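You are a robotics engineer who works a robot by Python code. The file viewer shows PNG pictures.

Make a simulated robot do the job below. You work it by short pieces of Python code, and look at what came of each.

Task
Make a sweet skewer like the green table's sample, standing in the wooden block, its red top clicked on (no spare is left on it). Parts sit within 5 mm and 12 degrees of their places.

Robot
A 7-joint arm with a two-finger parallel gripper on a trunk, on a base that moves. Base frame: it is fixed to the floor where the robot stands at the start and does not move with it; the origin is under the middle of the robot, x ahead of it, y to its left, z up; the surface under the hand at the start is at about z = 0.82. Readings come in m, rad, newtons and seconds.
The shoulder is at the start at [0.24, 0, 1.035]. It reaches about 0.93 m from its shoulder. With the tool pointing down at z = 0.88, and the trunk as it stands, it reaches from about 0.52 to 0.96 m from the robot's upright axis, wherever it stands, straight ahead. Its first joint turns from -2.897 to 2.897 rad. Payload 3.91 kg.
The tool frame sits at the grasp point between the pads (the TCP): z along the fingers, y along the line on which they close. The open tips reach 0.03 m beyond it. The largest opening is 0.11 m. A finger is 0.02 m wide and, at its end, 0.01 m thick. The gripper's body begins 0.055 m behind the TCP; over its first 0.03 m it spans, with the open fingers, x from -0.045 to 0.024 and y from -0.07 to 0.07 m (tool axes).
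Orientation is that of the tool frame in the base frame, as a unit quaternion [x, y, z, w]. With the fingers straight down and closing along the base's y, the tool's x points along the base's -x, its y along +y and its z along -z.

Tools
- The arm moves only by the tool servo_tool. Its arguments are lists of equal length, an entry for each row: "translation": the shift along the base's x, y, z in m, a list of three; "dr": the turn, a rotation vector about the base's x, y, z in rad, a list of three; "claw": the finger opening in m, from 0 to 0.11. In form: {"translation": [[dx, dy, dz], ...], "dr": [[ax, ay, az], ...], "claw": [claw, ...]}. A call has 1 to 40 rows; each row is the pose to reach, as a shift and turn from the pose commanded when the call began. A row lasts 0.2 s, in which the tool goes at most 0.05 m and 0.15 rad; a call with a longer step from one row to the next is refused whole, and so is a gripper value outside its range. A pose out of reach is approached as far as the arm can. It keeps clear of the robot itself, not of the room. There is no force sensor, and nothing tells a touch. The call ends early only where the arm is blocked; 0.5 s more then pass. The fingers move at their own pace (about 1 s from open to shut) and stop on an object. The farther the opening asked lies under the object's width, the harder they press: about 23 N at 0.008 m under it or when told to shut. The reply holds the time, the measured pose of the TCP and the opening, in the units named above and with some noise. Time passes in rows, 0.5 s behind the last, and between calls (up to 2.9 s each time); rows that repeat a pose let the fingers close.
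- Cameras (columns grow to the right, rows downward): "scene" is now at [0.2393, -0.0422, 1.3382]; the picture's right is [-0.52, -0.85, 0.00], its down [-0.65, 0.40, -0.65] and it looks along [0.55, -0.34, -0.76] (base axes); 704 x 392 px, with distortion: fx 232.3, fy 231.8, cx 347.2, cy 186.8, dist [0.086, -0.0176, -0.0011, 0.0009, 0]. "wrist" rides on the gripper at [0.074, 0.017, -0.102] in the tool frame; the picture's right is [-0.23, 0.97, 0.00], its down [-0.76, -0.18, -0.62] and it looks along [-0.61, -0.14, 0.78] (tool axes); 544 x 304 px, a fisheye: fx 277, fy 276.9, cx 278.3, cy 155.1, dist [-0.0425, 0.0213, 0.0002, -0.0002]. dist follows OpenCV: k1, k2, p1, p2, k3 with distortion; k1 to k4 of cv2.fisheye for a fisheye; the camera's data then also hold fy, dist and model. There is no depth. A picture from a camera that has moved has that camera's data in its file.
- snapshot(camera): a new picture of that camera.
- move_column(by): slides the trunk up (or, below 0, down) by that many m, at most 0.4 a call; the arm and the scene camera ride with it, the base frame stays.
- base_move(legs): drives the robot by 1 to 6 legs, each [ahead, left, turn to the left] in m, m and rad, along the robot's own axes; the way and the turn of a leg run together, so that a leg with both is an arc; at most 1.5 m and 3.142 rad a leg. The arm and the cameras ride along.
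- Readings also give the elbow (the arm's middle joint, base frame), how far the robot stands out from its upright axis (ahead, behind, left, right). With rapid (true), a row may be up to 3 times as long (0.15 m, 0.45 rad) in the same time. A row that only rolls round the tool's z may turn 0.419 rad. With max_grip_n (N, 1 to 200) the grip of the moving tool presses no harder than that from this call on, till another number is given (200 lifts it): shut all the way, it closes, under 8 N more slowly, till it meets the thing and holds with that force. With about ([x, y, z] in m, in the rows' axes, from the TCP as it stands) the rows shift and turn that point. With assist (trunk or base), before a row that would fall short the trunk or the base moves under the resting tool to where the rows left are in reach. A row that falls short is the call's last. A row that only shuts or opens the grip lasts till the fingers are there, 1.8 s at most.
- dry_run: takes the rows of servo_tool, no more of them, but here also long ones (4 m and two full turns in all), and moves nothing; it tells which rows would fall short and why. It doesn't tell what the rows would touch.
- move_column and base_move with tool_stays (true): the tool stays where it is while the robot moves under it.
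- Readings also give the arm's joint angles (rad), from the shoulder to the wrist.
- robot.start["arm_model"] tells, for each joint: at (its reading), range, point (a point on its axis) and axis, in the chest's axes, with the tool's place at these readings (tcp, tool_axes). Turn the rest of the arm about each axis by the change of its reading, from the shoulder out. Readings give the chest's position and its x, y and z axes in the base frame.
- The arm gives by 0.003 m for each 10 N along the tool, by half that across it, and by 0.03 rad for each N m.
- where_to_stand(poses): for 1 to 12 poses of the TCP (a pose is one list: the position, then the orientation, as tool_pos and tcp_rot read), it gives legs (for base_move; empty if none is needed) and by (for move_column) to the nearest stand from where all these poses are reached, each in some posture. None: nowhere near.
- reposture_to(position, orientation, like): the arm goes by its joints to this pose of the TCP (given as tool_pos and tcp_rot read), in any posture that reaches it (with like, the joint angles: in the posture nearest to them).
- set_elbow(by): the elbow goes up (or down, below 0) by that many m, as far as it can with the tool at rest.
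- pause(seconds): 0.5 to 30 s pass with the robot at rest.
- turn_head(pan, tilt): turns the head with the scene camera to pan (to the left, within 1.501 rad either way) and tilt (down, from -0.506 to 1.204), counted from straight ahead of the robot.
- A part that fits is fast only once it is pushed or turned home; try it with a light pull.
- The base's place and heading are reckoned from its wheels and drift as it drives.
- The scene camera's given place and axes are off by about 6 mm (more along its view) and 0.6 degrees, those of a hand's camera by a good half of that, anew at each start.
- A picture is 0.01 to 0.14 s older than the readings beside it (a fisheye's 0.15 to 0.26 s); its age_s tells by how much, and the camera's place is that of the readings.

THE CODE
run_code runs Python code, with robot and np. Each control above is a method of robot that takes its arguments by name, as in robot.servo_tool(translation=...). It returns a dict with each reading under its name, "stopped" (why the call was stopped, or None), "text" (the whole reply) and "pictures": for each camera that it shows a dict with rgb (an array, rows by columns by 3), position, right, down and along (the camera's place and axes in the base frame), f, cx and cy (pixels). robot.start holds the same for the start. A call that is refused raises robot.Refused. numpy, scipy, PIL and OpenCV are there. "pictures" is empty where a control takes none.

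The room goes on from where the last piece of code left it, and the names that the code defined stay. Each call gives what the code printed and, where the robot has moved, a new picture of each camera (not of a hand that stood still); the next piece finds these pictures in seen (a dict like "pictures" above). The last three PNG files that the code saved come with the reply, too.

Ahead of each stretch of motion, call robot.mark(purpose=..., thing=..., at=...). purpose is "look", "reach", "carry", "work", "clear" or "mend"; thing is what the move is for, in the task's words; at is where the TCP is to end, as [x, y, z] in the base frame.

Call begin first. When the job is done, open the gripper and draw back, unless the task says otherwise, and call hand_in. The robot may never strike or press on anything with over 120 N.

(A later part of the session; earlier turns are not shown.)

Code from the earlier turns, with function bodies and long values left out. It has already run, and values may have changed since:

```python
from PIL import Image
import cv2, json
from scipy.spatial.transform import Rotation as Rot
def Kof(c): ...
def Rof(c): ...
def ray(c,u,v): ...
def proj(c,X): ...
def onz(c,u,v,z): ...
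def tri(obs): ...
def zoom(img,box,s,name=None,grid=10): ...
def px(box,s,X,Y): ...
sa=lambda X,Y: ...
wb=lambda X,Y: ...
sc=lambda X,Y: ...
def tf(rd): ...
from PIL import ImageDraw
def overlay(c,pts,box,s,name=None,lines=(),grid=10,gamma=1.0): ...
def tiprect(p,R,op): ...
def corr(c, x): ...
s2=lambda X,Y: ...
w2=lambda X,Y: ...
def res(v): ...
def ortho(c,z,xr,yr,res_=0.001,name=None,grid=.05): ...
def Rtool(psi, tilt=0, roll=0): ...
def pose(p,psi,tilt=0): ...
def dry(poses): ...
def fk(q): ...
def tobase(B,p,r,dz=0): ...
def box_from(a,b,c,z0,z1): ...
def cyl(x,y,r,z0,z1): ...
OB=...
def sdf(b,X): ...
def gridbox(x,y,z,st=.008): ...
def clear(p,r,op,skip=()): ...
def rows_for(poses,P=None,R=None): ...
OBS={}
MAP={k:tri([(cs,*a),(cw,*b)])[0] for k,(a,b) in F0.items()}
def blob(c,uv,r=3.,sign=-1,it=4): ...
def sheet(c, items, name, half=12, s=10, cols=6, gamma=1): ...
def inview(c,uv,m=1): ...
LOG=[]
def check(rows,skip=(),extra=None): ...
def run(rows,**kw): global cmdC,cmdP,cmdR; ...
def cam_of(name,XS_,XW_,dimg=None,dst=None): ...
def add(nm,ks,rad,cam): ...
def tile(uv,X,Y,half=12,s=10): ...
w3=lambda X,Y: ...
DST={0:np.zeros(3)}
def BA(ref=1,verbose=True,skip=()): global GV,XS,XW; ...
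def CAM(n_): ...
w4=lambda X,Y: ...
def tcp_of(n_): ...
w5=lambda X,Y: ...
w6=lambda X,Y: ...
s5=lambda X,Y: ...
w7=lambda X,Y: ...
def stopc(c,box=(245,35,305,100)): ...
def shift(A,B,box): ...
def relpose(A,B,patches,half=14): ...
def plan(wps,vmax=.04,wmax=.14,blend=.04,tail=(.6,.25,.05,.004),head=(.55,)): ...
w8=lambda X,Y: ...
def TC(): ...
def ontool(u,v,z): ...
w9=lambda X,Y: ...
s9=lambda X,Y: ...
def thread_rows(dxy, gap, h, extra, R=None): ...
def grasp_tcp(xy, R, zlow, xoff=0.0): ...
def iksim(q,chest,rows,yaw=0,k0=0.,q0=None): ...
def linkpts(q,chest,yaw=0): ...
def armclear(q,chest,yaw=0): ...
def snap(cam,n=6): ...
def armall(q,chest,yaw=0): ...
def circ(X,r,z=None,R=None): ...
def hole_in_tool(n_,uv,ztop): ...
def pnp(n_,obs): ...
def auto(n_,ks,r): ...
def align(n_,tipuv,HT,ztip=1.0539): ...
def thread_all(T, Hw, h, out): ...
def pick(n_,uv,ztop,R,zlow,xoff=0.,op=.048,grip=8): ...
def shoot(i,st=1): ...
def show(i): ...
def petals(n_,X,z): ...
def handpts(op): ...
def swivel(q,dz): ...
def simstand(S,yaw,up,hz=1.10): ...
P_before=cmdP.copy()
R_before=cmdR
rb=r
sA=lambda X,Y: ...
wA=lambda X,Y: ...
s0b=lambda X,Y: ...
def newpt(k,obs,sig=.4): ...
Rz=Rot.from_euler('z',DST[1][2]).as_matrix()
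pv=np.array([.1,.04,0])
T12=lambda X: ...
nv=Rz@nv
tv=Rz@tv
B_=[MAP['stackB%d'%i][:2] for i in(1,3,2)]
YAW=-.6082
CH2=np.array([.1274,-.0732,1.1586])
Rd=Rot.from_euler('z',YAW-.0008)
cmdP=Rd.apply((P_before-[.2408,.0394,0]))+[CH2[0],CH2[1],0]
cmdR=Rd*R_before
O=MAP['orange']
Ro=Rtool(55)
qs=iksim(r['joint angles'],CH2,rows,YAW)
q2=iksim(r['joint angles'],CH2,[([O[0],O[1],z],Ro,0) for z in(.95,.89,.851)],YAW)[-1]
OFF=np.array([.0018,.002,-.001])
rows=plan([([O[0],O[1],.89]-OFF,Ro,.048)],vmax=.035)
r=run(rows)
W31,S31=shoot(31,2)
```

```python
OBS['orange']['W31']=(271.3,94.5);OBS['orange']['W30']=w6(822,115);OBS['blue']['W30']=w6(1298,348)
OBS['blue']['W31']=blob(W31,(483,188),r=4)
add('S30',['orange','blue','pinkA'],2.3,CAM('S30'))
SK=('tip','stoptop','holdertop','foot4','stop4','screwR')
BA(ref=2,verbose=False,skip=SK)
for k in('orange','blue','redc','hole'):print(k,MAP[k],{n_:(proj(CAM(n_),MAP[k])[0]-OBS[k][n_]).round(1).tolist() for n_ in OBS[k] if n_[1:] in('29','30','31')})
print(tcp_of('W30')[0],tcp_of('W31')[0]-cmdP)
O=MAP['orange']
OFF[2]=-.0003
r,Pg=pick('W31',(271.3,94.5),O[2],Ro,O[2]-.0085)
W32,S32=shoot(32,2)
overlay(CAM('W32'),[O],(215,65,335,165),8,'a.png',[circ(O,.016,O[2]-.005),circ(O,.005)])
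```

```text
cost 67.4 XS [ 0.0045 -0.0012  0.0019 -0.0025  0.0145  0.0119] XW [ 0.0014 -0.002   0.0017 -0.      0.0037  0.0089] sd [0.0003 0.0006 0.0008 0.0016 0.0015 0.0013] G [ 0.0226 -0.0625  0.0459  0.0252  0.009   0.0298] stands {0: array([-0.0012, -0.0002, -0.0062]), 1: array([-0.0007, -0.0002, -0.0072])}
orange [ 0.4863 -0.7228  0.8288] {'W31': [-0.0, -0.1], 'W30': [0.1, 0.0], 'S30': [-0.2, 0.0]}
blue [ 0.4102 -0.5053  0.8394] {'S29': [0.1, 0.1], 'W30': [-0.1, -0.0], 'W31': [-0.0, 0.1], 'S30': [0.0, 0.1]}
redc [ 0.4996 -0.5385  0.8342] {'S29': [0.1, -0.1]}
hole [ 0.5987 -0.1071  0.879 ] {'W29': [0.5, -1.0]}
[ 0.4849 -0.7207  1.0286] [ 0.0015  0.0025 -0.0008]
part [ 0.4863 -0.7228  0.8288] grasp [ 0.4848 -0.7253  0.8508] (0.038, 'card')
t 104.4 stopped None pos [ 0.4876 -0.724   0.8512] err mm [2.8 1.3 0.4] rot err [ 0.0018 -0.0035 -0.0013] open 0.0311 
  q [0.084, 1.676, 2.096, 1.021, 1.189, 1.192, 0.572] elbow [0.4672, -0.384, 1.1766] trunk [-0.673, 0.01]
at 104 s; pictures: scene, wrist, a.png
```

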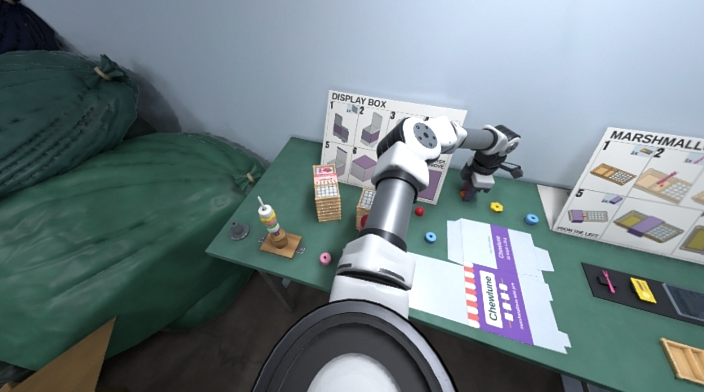

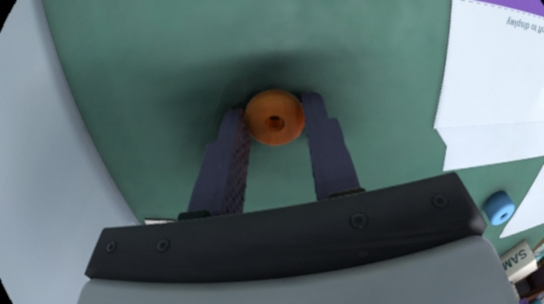

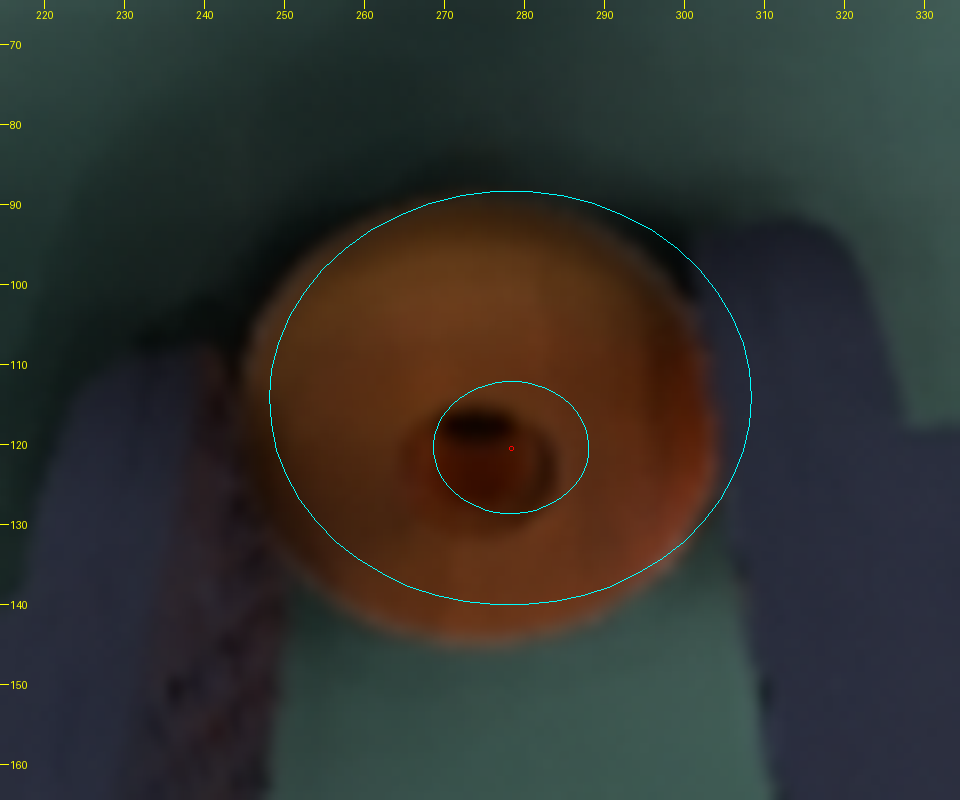

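```python
ZT=.8512-O[2]
TIP=MAP['hole']*[1,1,0]+[-.0015,.003,1.054];Rs=Rtool(150);Ph=TIP-Rs.apply([.006,0,.068])-OFF
robot.mark(purpose='carry',thing='orange ring sweet',at=[0.598,-0.106,1.036])
rows=plan([(cmdP+[-.005,0,.13],Ro,0),([.47,-.62,1.10],Rtool(70),0),([.54,-.33,1.13],Rtool(115),0),(Ph,Rs,0)],blend=.05)
print(check(rows))
qs=iksim(r['joint angles'],CH2,rows,YAW);print([armclear(q,CH2,YAW)[0] for q in qs])
r=run(rows)
W33,S33=shoot(33,2)
def show(i):
    overlay(CAM('W%d'%i),[TIP,MAP['b1'],MAP['b2'],MAP['b3']],(215,0,335,165),7,'a.png',gamma=.8)
    overlay(CAM('S%d'%i),[TIP,MAP['b1'],MAP['b2'],MAP['b3']],(230,170,310,260),12,'b.png')
show(33)
```

```text
(25, 'min clearance', (0.037, 'skewer'), 'row', 22, 'every row is in reach')
[0.036, 0.049, 0.051, 0.059, 0.073, 0.092, 0.111, 0.13, 0.148, 0.168, 0.182, 0.189, 0.195, 0.201, 0.204, 0.206, 0.206, 0.206, 0.206, 0.206, 0.206, 0.206, 0.206, 0.206, 0.206]
t 109.7 stopped None pos [ 0.5914 -0.1009  1.1239] err mm [1.2 2.2 1.6] rot err [ 0.0024  0.0014 -0.0066] open 0.0311 
  q [-1.789, 1.827, 1.232, 2.1, 1.176, 1.723, -0.464] elbow [0.3744, 0.1773, 1.2596] trunk [-0.673, 0.01]
at 110 s; pictures: scene, wrist, a.png, b.png
```

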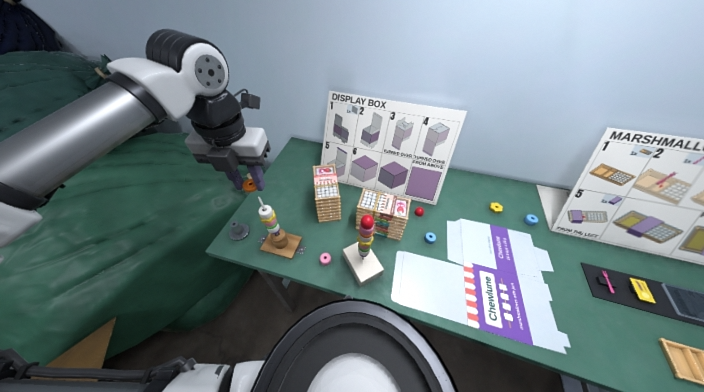

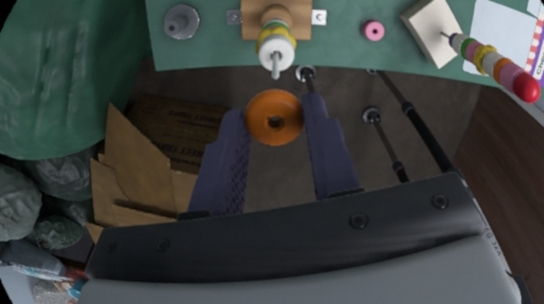

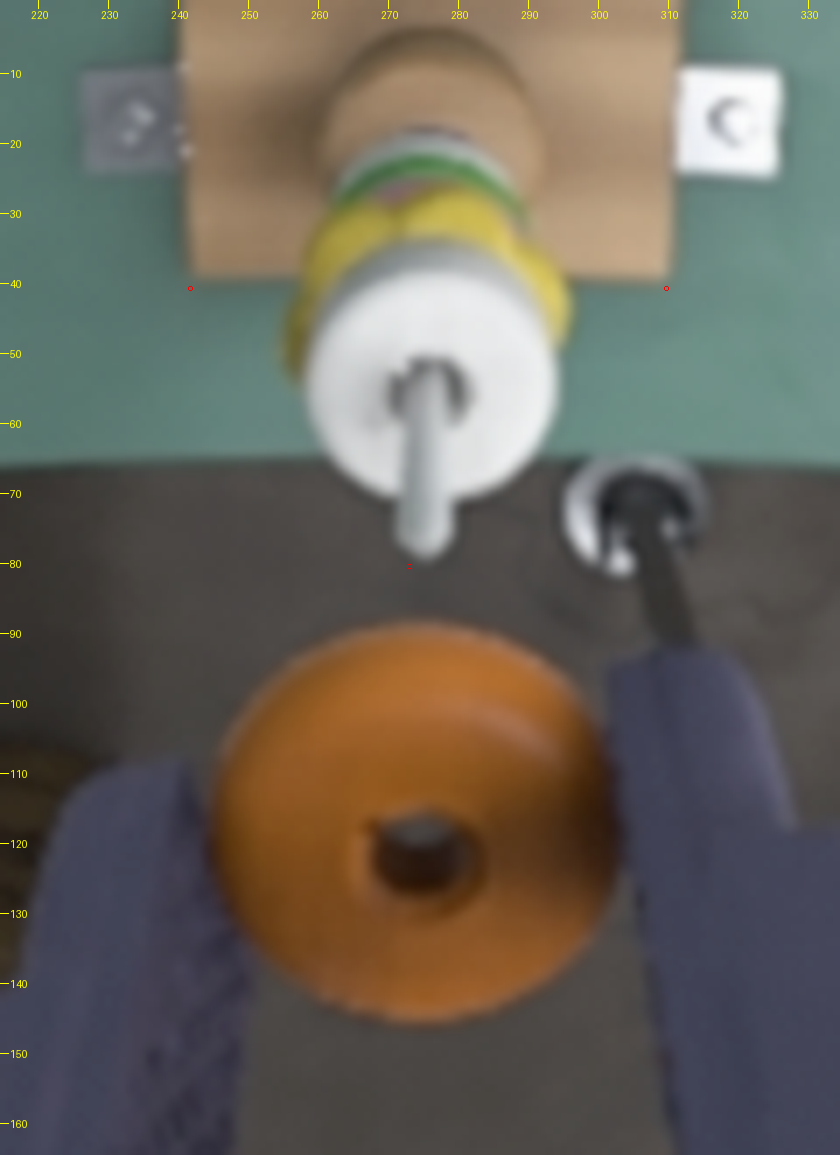

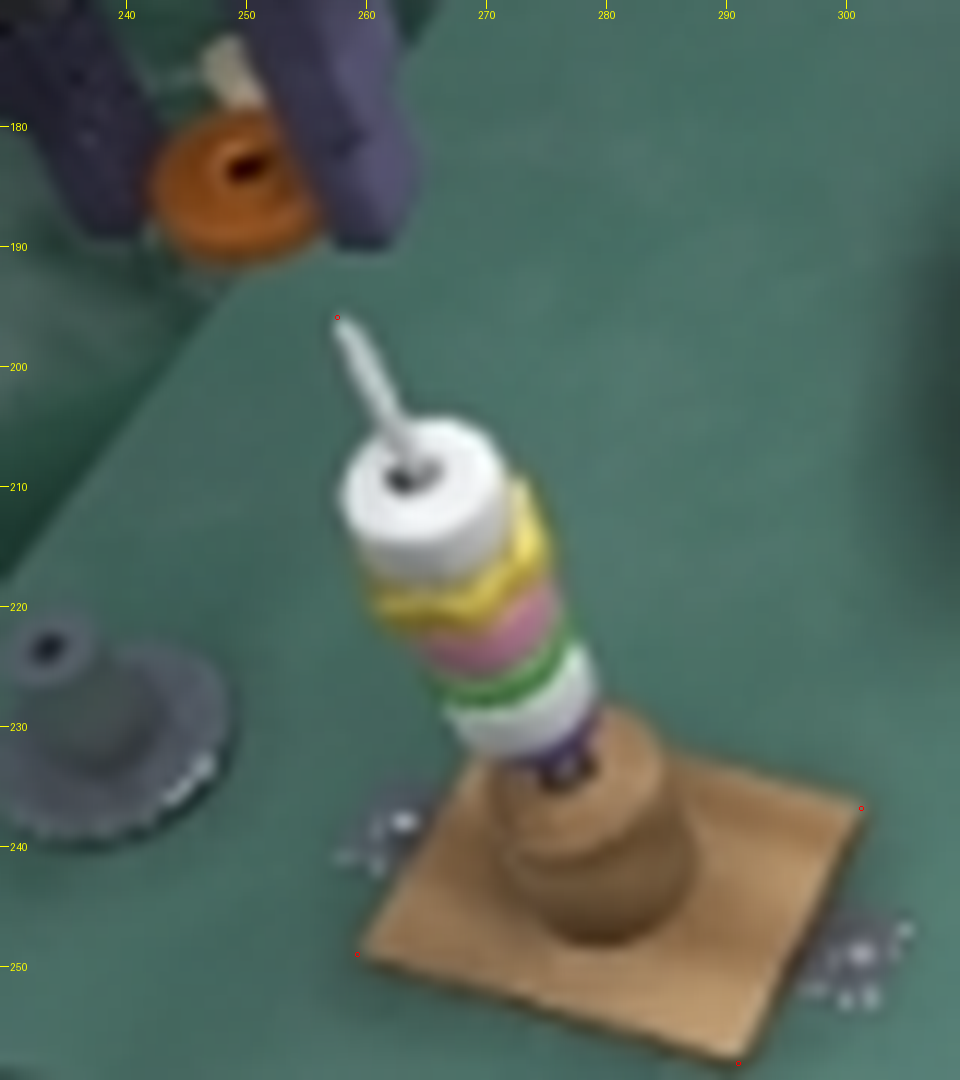

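```python
sB=lambda X,Y:px((230,170),12,X,Y)
OBS['pinkA']['W33']=auto('W33',['pinkA'],4)['pinkA'];OBS['b1']['W33']=w9(191,280);OBS['b2']['W33']=w9(671,282)
add('S33',['blue','pinkA'],2.3,CAM('S33'));OBS['b1']['S33']=sB(359,951);OBS['b2']['S33']=sB(742,1060);OBS['b3']['S33']=sB(864,805)
BA(ref=2,verbose=False,skip=SK);BORE=MAP['hole'][:2];print(BORE)
HT=ontool(*w9(418,861),ZT);print(HT)
T,Hw=align('W33',w9(424,553),HT)
print('scene tip',onz(CAM('S33'),*sB(340,322),1.0539),'scene hole',onz(CAM('S33'),*sB(245,171),Hw[2]))
print('tip',tri([(CAM('W33'),*w9(424,553)),(CAM('S33'),*sB(340,322))]),'white top',tri([(CAM('W33'),*w9(430,393)),(CAM('S33'),*sB(414,476))]),'hole',tri([(CAM('W33'),*w9(418,861)),(CAM('S33'),*sB(245,171))]))
```

```text
cost 69.3 XS [ 0.0044 -0.0011  0.002  -0.0022  0.0147  0.0124] XW [ 0.0014 -0.0021  0.0017 -0.0003  0.0032  0.0093] sd [0.0003 0.0006 0.0008 0.0016 0.0014 0.0012] G [ 0.0227 -0.0624  0.0458  0.0252  0.009   0.0299] stands {0: array([-0.0007, -0.0006, -0.0067]), 1: array([-0.0001, -0.0007, -0.0078])}
[ 0.5993 -0.1079]
[ 0.0007 -0.0001  0.0224]
tcp-cmd [3.3 0.9 2.4] tip [ 0.5971 -0.1055  1.0539] hole top [ 0.5941 -0.1024  1.1023] shift [  3.   -3.2 -48.4]
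scene tip [ 0.5961 -0.1043  1.0539] scene hole [ 0.5914 -0.1015  1.1023]
tip (array([ 0.5968, -0.1047,  1.0529]), [[-0.6, 0.4], [0.3, -0.0]]) white top (array([ 0.5967, -0.1051,  1.0036]), [[-0.6, 0.4], [0.3, -0.0]]) hole (array([ 0.5933, -0.1014,  1.1004]), [[-0.1, 0.1], [0.1, 0.0]])
at 110 s; pictures: none, as the robot has not moved
```

```python
robot.mark(purpose='work',thing='orange ring sweet onto the stick',at=[0.598,-0.106,1.037])
Hw2=T-[.0036,-.0032,-.0475]
rows=thread_all(T,Hw2,.010,.038);print(rows[-1][0])
r=run(rows)
W34=snap('wrist');zoom(W34['rgb'],(200,0,350,215),4,'a.png')
PA=MAP['pinkA']
OB['stack']=cyl(.598,-.106,.02,.82,1.015);OB['skewer']=cyl(.598,-.106,.007,.82,1.056)
for t in(0,5):
  print(t,' '.join('%d:%d%s'%((psi,)+(lambda c:(1000*c[0],c[1][:6]))(min(clear(grasp_tcp(PA[:2],Rtool(psi,t),.8235)+[0,0,h],Rtool(psi,t),.044) for h in(0,.05,.1,.15,.2)))) for psi in range(100,280,10)))
```

```text
[ 0.5955 -0.108   1.0368]
t 112.1 stopped None pos [ 0.5959 -0.1072  1.0373] err mm [0.4 0.8 0.5] rot err [ 0.0024  0.0014 -0.0066] open 0.0311 
  q [-1.775, 1.733, 1.417, 2.173, 1.351, 1.607, -0.494] elbow [0.3837, 0.1809, 1.2178] trunk [-0.673, 0.01]
0 100:10sample 110:20sample 120:16sample 130:17sample 140:15sbase 150:12sbase 160:13sbase 170:14sbase 180:12sbase 190:13sbase 200:17sbase 210:20stack 220:15stack 230:14stack 240:9stack 250:12stack 260:27stack 270:23sample
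5 100:10sample 110:10sample 120:11sample 130:10stackB 140:13sbase 150:11sbase 160:13sbase 170:9stackA 180:6stackA 190:12stackA 200:17sbase 210:12stack 220:2stack 230:1stack 240:-2stack 250:7stack 260:24stack 270:30sample
at 112 s; pictures: scene, wrist, a.png
```

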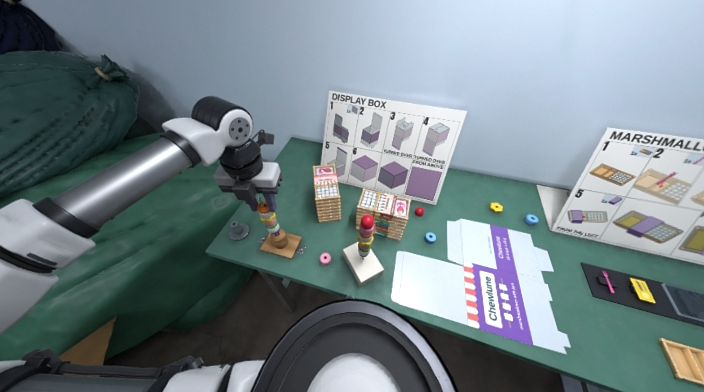

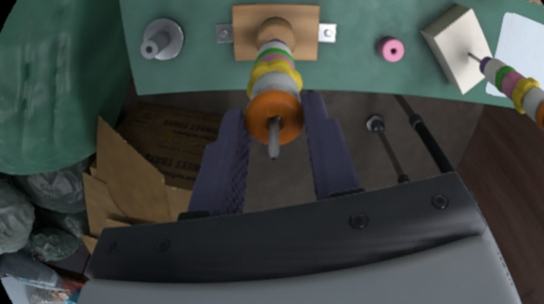

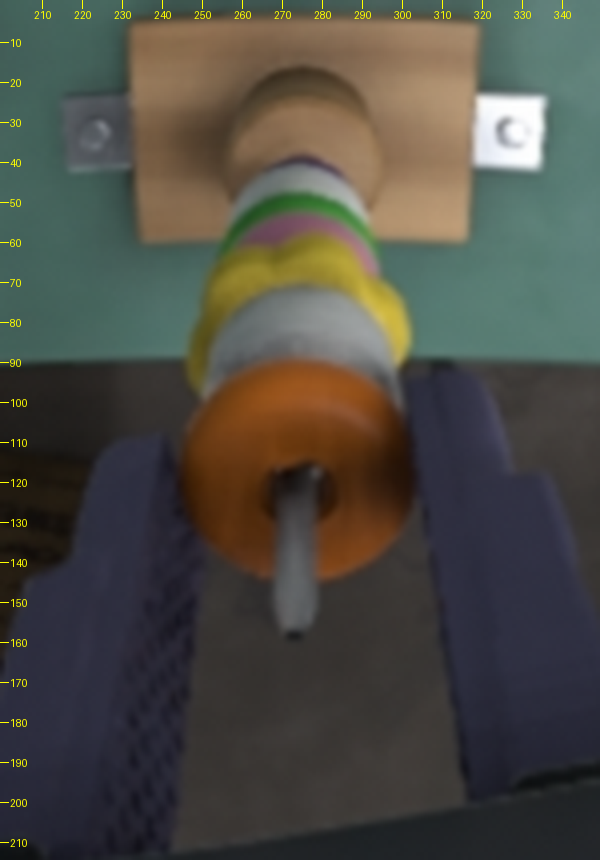

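```python
robot.mark(purpose='clear',thing='orange ring sweet',at=cmdP.round(3).tolist())
r=run([(cmdP,cmdR,.046)])
OFF=np.array([.0015,.0012,.0005]);Ra=Rtool(135)
rows=plan([(cmdP+[0,0,.066],cmdR,.046),([PA[0]+.005,PA[1]+.008,1.10],Ra,.044),([PA[0]+.002,PA[1]+.003,1.0],Ra,.044),([PA[0],PA[1],.895]-OFF,Ra,.044)],blend=.025,vmax=.035)
print([clear(*x) for x in rows],dry(rows+[([PA[0],PA[1],.853],Ra,.044)])['text'])
qs=iksim(r['joint angles'],CH2,rows+[([PA[0],PA[1],.853],Ra,.044)],YAW);print([armall(q,CH2,YAW) for q in qs[-4:]],qs[-1])
```

```text
t 112.8 stopped None pos [ 0.5958 -0.1072  1.0373] err mm [0.3 0.8 0.5] rot err [ 0.0024  0.0014 -0.0066] open 0.046 
  q [-1.775, 1.733, 1.417, 2.173, 1.351, 1.607, -0.494] elbow [0.3837, 0.1809, 1.2178] trunk [-0.673, 0.01]
[(0.01, 'stack'), (0.009, 'skewer'), (0.015, 'skewer'), (0.016, 'skewer'), (0.038, 'skewer'), (0.067, 'sample'), (0.05, 'sample'), (0.046, 'sample'), (0.026, 'sample'), (0.022, 'sample'), (0.02, 'sample'), (0.018, 'sample'), (0.017, 'sample'), (0.017, 'sample'), (0.017, 'sample'), (0.017, 'sample')] every row is in reach
[{'sample': 0.025, 'skewer': 0.065, 'stack': 0.078}, {'sample': 0.024, 'skewer': 0.064, 'stack': 0.077}, {'sample': 0.024, 'skewer': 0.064, 'stack': 0.077}, {'sample': 0.017, 'skewer': 0.049, 'stack': 0.051}] [-1.5616  1.5801  1.9271  2.4539  1.8452  1.34   -0.7454]
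at 113 s; pictures: scene, wrist
```

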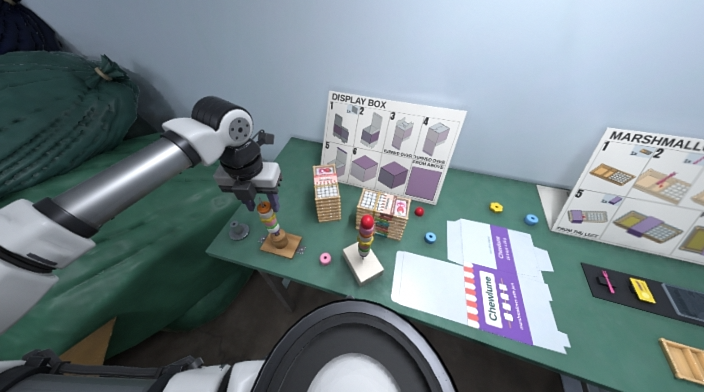

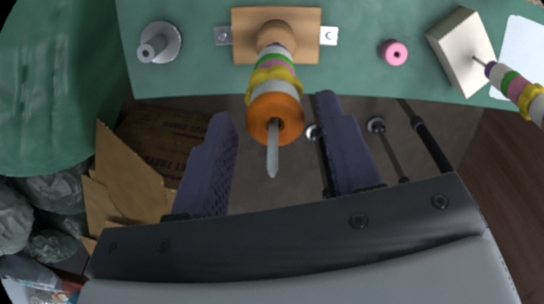

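```python
def drum(q,chest,yaw,rad=.048,hl=.05):
    x,R,pts,axs=fk(q);Rc=Rot.from_euler('z',yaw);w=Rc.apply(pts[5])+chest;a=Rc.apply(axs[5]);e1=np.cross(a,[0,0,1]);e1/=np.linalg.norm(e1);e2=np.cross(a,e1)
    t=np.linspace(0,2*np.pi,40);C=rad*(np.outer(np.cos(t),e1)+np.outer(np.sin(t),e2))
    return [w+C+a*hl,w+C-a*hl],w,a
L,w_,a_=drum(rb['joint angles'],CH2,YAW)
overlay(CAM('S29'),[w_],(420,20,620,230),4.5,'a.png',L,gamma=.7)
q33=[l for l in LOG if abs(l[2]['clock']-109.7)<.05][0][2]['joint angles']
L,w_,a_=drum(q33,CH2,YAW)
overlay(CAM('S33'),[w_],(110,10,290,200),5,'b.png',L,gamma=.7)
L,w_,a_=drum(qs[-1],CH2,YAW);print(w_,a_,MAP['stop_s'],[(np.linalg.norm(x-MAP['stop_s'],axis=1).min()-.016) for x in L])
```

```text
[ 0.4927 -0.2025  1.058 ] [0.9992 0.04   0.    ] [ 0.4349 -0.2885  1.0477] [np.float64(0.10099883603962363), np.float64(0.02205564018461923)]
at 113 s; pictures: a.png, b.png
```

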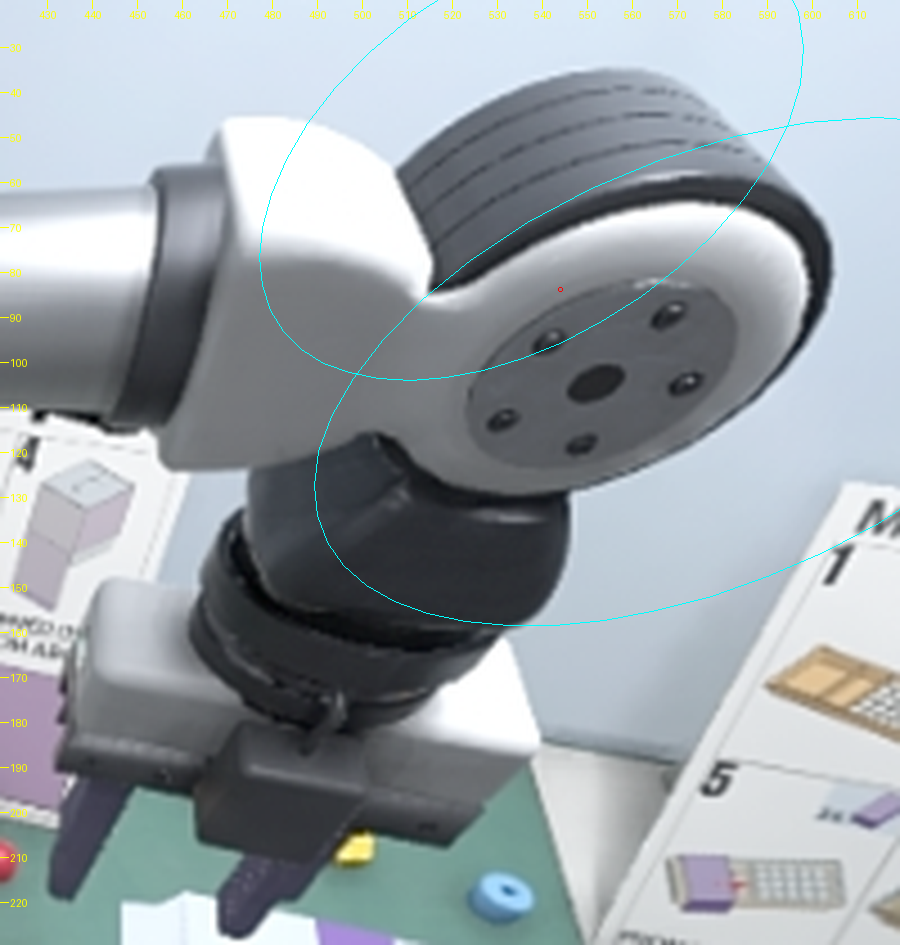

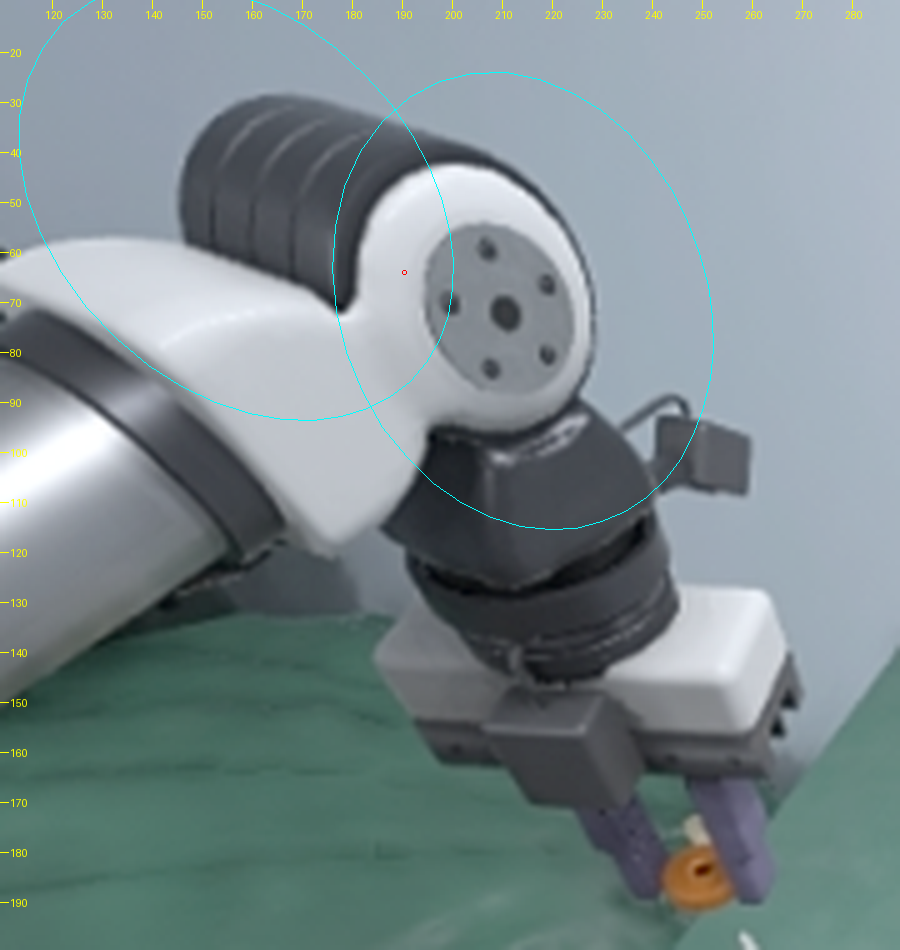

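```python
robot.mark(purpose='reach',thing='second pink sweet',at=[float(PA[0]),float(PA[1]),0.853])
r=run(rows)
W35,S35=shoot(35,2)
overlay(CAM('W35'),[PA],(235,50,315,130),10,'a.png',[circ(PA,.015),circ(PA,.005)])
zoom(S35['rgb'],(230,110,420,300),5,'b.png',grid=20)
```

```text
t 116.7 stopped None pos [ 0.4922 -0.2023  0.8942] err mm [ 1.   1.3 -0.3] rot err [0.0045 0.0003 0.0014] open 0.0491 
  q [-1.578, 1.637, 1.808, 2.485, 1.716, 1.377, -0.738] elbow [0.4394, 0.1477, 1.1757] trunk [-0.673, 0.01]
at 117 s; pictures: scene, wrist, a.png, b.png
```

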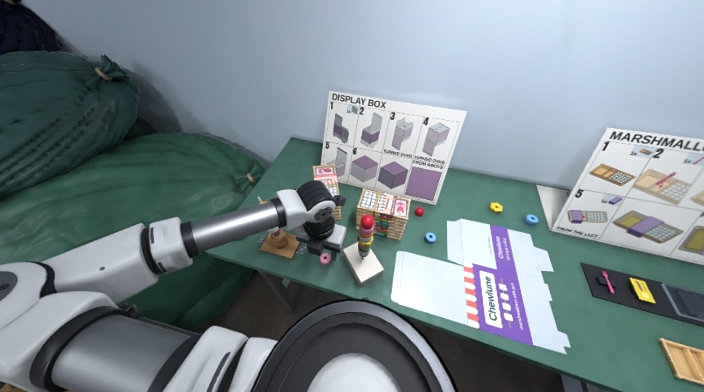

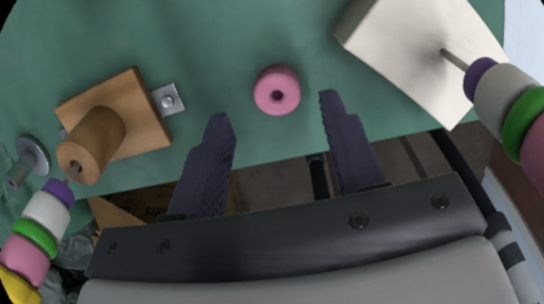

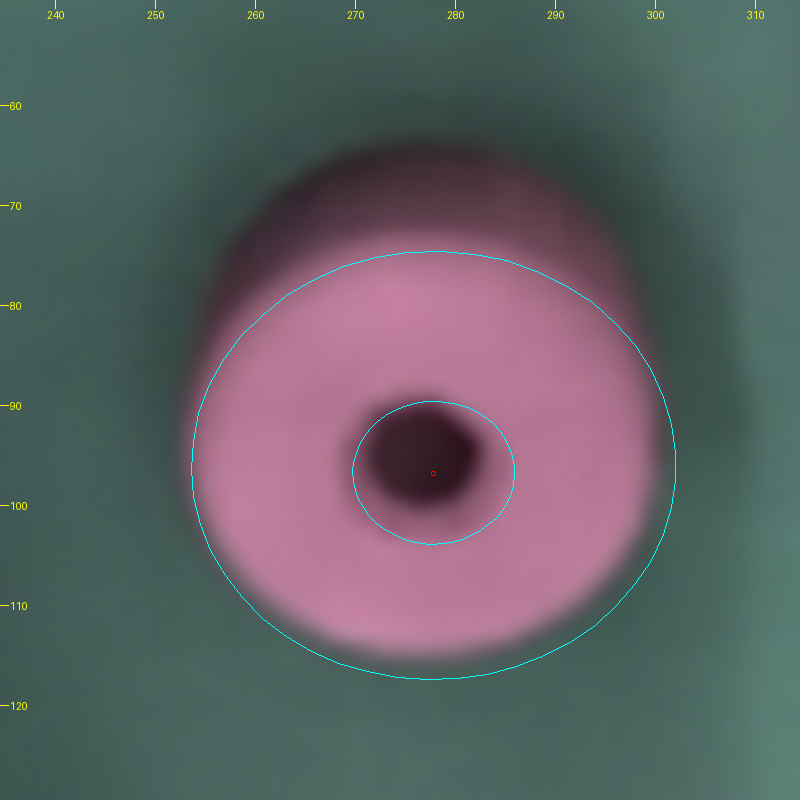

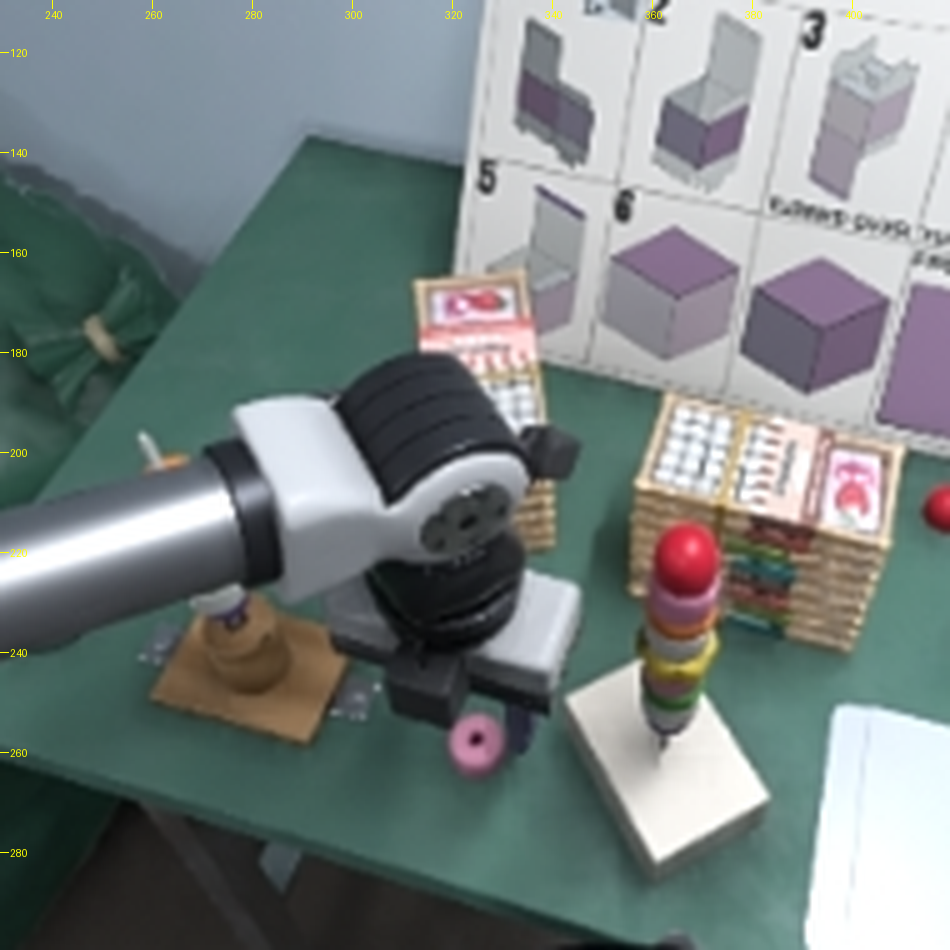

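```python
r,Pg=pick('W35',(276.6,96.1),.8395,Ra,.8235,op=.044)
ZT=np.mean([Pg[2],r['tool_pos'][2]])-.8398
assert .025<r['opening']<.031 and not r['stopped']
TIP=np.array([.597,-.105,1.054]);Rs=Rtool(150);Ph=TIP-Rs.apply([.006,0,.068])-OFF
robot.mark(purpose='carry',thing='second pink sweet',at=[0.598,-0.106,1.05])
rows=plan([(cmdP+[.002,.003,.14],Ra,0),([PA[0]+.012,PA[1]+.014,1.125],Ra,0),(Ph,Rs,0)],blend=.03)
print([clear(*x)[0] for x in rows],dry(rows)['text'])
r=run(rows)
W36,S36=shoot(36,2);show(36);print(ZT)
```

```text
part [ 0.4937 -0.2024  0.8395] grasp [ 0.4902 -0.2041  0.8535] (0.017, 'sbase')
t 120.1 stopped None pos [ 0.4916 -0.2018  0.8537] err mm [1.4 2.3 0.2] rot err [ 0.0018 -0.0008  0.0014] open 0.0285 
  q [-1.566, 1.59, 1.913, 2.463, 1.831, 1.346, -0.747] elbow [0.445, 0.1425, 1.1481] trunk [-0.673, 0.01]
[0.016, 0.017, 0.018, 0.02, 0.027, 0.059, 0.077, 0.09, 0.061, 0.038, 0.036, 0.036, 0.036, 0.036] every row is in reach
t 123.1 stopped None pos [ 0.5936 -0.101   1.1228] err mm [3.3 2.2 1.3] rot err [ 0.0049  0.0028 -0.0047] open 0.0284 
  q [-1.789, 1.841, 1.232, 2.089, 1.166, 1.724, -0.457] elbow [0.3701, 0.1748, 1.2592] trunk [-0.669, 0.014]
0.013800000000000034
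at 123 s; pictures: scene, wrist, a.png, b.png
```

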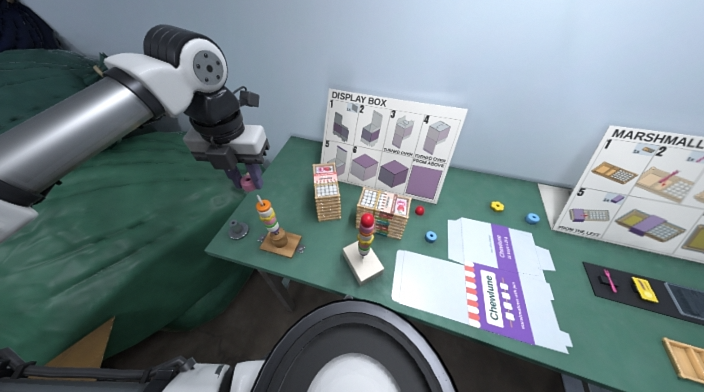

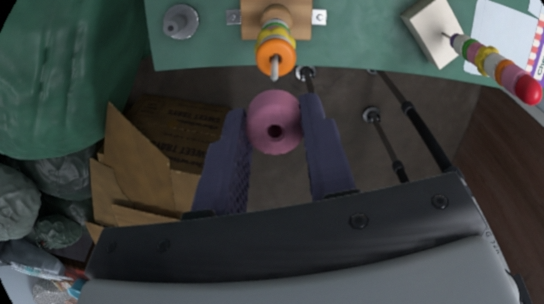

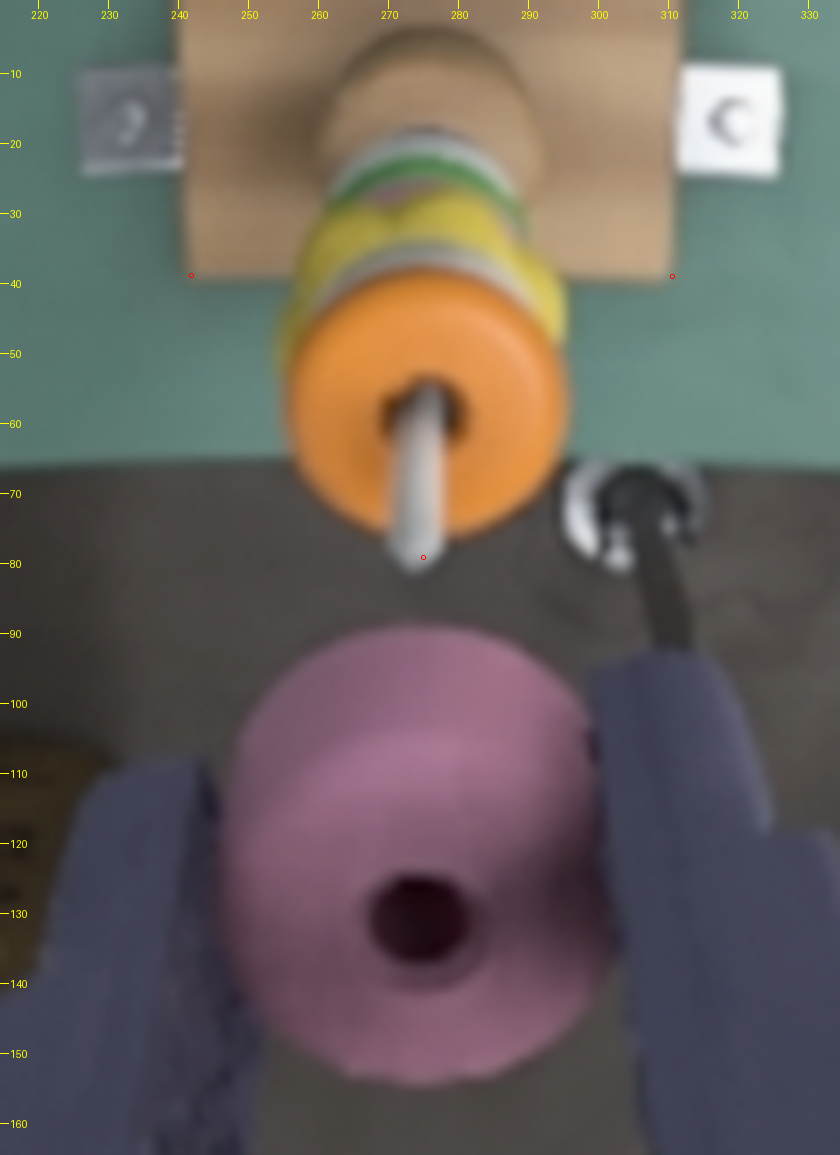

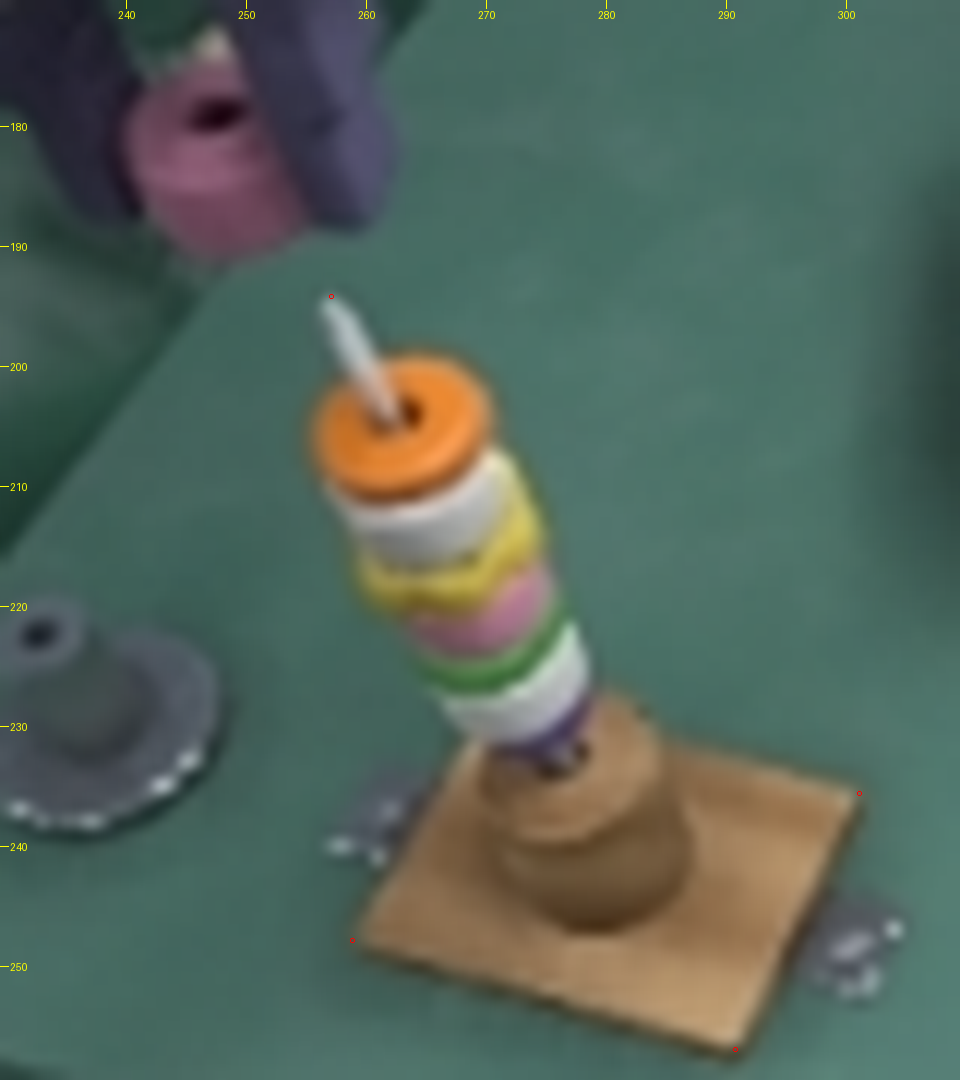

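```python
pnp('W36',dict(b1=w9(190,280),b2=w9(672,282),sblk2=proj(CAM('W33'),MAP['sblk2'])[0]+shift(W33,W36,(395,0,470,60))))
pnp('S36',dict(b1=sB(353,941),b2=sB(738,1052),b3=sB(862,795),**auto('S36',['blue'],2.3)))
HT=ontool(*w9(420,932),ZT);print(HT)
T,Hw=align('W36',w9(413,566),HT)
print('scene tip',onz(CAM('S36'),*sB(328,302),1.0539),'scene hole',onz(CAM('S36'),*sB(216,117),Hw[2]))
Tt=tri([(CAM('W36'),*w9(413,566)),(CAM('S36'),*sB(328,302))])[0];Ht=tri([(CAM('W36'),*w9(420,932)),(CAM('S36'),*sB(216,117))])[0]
print(Tt,Ht,Tt-Ht,'orange top',tri([(CAM('W36'),*w9(424,412)),(CAM('S36'),*sB(398,417))]))
d=.5*(T-Hw)+.5*(Tt-Ht);print(d)
assert np.linalg.norm(((T-Hw)-(Tt-Ht))[:2])<.0018
robot.mark(purpose='work',thing='second pink sweet onto the stick',at=[0.598,-0.106,1.05])
rows=thread_all(T,T-d,.0215,.0165);print(rows[-1][0])
r=run(rows)
W37=snap('wrist');zoom(W37['rgb'],(200,0,350,215),4,'a.png')
```

```text
pnp [ 0.4 -0.5 -0.1 -0.8 -0.7  0.6] [ 0.1  0.  -0.1 -0.1  0.  -0.1]
pnp [ 0.1  0.1  0.1  0.2 -0.4  0.1] [ 0.   0.  -0.1 -0.1 -0.1 -0.   0.  -0. ]
[ 0.0002 -0.      0.0138]
tcp-cmd [3.  1.5 0.1] tip [ 0.5975 -0.1043  1.0539] hole top [ 0.5934 -0.1017  1.1078] shift [  4.1  -2.6 -53.9]
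scene tip [ 0.5965 -0.1039  1.0539] scene hole [ 0.594  -0.1009  1.1078]
[ 0.5973 -0.1039  1.053 ] [ 0.5936 -0.1013  1.108 ] [ 0.0037 -0.0026 -0.055 ] orange top (array([ 0.5984, -0.1063,  1.0146]), [[-0.1, 0.1], [0.0, -0.0]])
[ 0.0039 -0.0026 -0.0544]
[ 0.5955 -0.1084  1.0506]
t 125.5 stopped None pos [ 0.5995 -0.1063  1.0501] err mm [ 4.   2.1 -0.5] rot err [ 0.0068  0.0023 -0.0047] open 0.0284 
  q [-1.773, 1.765, 1.381, 2.154, 1.306, 1.627, -0.485] elbow [0.3798, 0.1773, 1.2281] trunk [-0.669, 0.014]
at 126 s; pictures: scene, wrist, a.png
```

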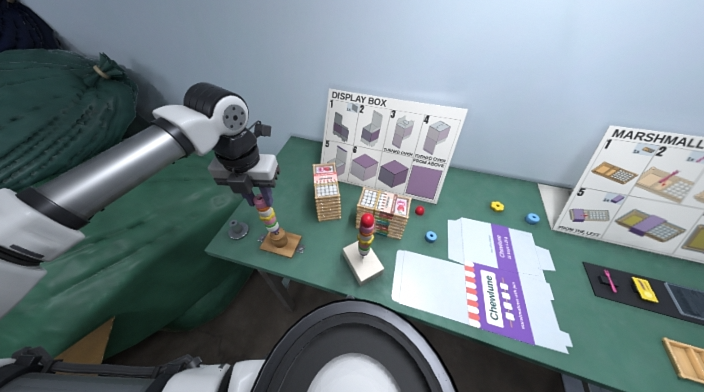

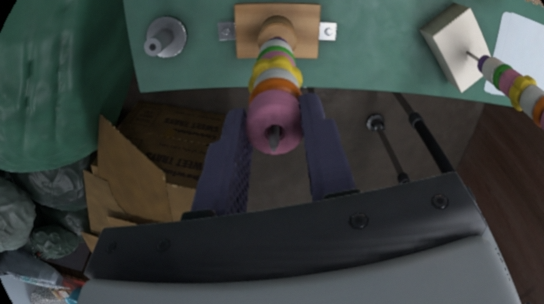

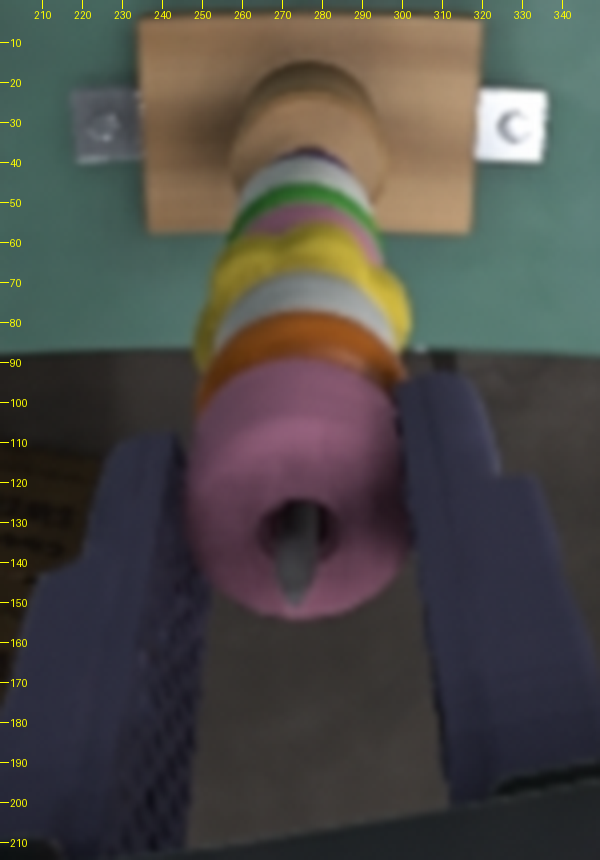

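```python
Sx=MAP['stop_s']
def vstrip(n_,X,zr,half=.03,res_=.0002,name=None,gamma=.8):
    # picture resampled on the upright plane through X that faces the camera
    c=CAM(n_);d=(X-c['position'])*[1,1,0];d/=np.linalg.norm(d);e=np.cross(d,[0,0,1])
    zs=np.arange(zr[1],zr[0],-res_);ss=np.arange(-half,half,res_)
    Pn=np.array([X[0],X[1],0])+ss[None,:,None]*e+zs[:,None,None]*np.array([0,0,1])
    q=proj(c,Pn.reshape(-1,3)).reshape(len(zs),len(ss),2).astype(np.float32)
    im=Image.fromarray(cv2.remap((255*(c['rgb']/255.)**gamma).astype(np.uint8),q[...,0],q[...,1],cv2.INTER_CUBIC));dr=ImageDraw.Draw(im)
    for z in np.arange(np.ceil(zr[0]*100)/100,zr[1],.01):
        Y=(zr[1]-z)/res_;dr.line([0,Y,12,Y],fill=(255,255,0));dr.text((14,Y-5),'%.2f'%z,fill=(255,255,0))
    v=X*[1,1,0]+[0,0,np.mean(zr)]-c['position'];dr.text((half/res_,2),'%s el %.0f'%(n_,np.degrees(np.arctan2(-v[2],np.hypot(v[0],v[1])))),fill=(255,255,0))
    return im
def hcat(ims,name):
    out=Image.new('RGB',(sum(i.width for i in ims),max(i.height for i in ims)));x=0
    for i in ims: out.paste(i,(x,0));x+=i.width
    out.save(name)
hcat([vstrip(n_,Sx,(.87,1.08)) for n_ in('W33','W36','W29','W13','S0')],'a.png')
hcat([vstrip(n_,MAP['redc'],(.79,.87),res_=.0002) for n_ in('W18','W24','S0','S33','W30')],'b.png')
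```

```text
at 126 s; pictures: a.png, b.png
```

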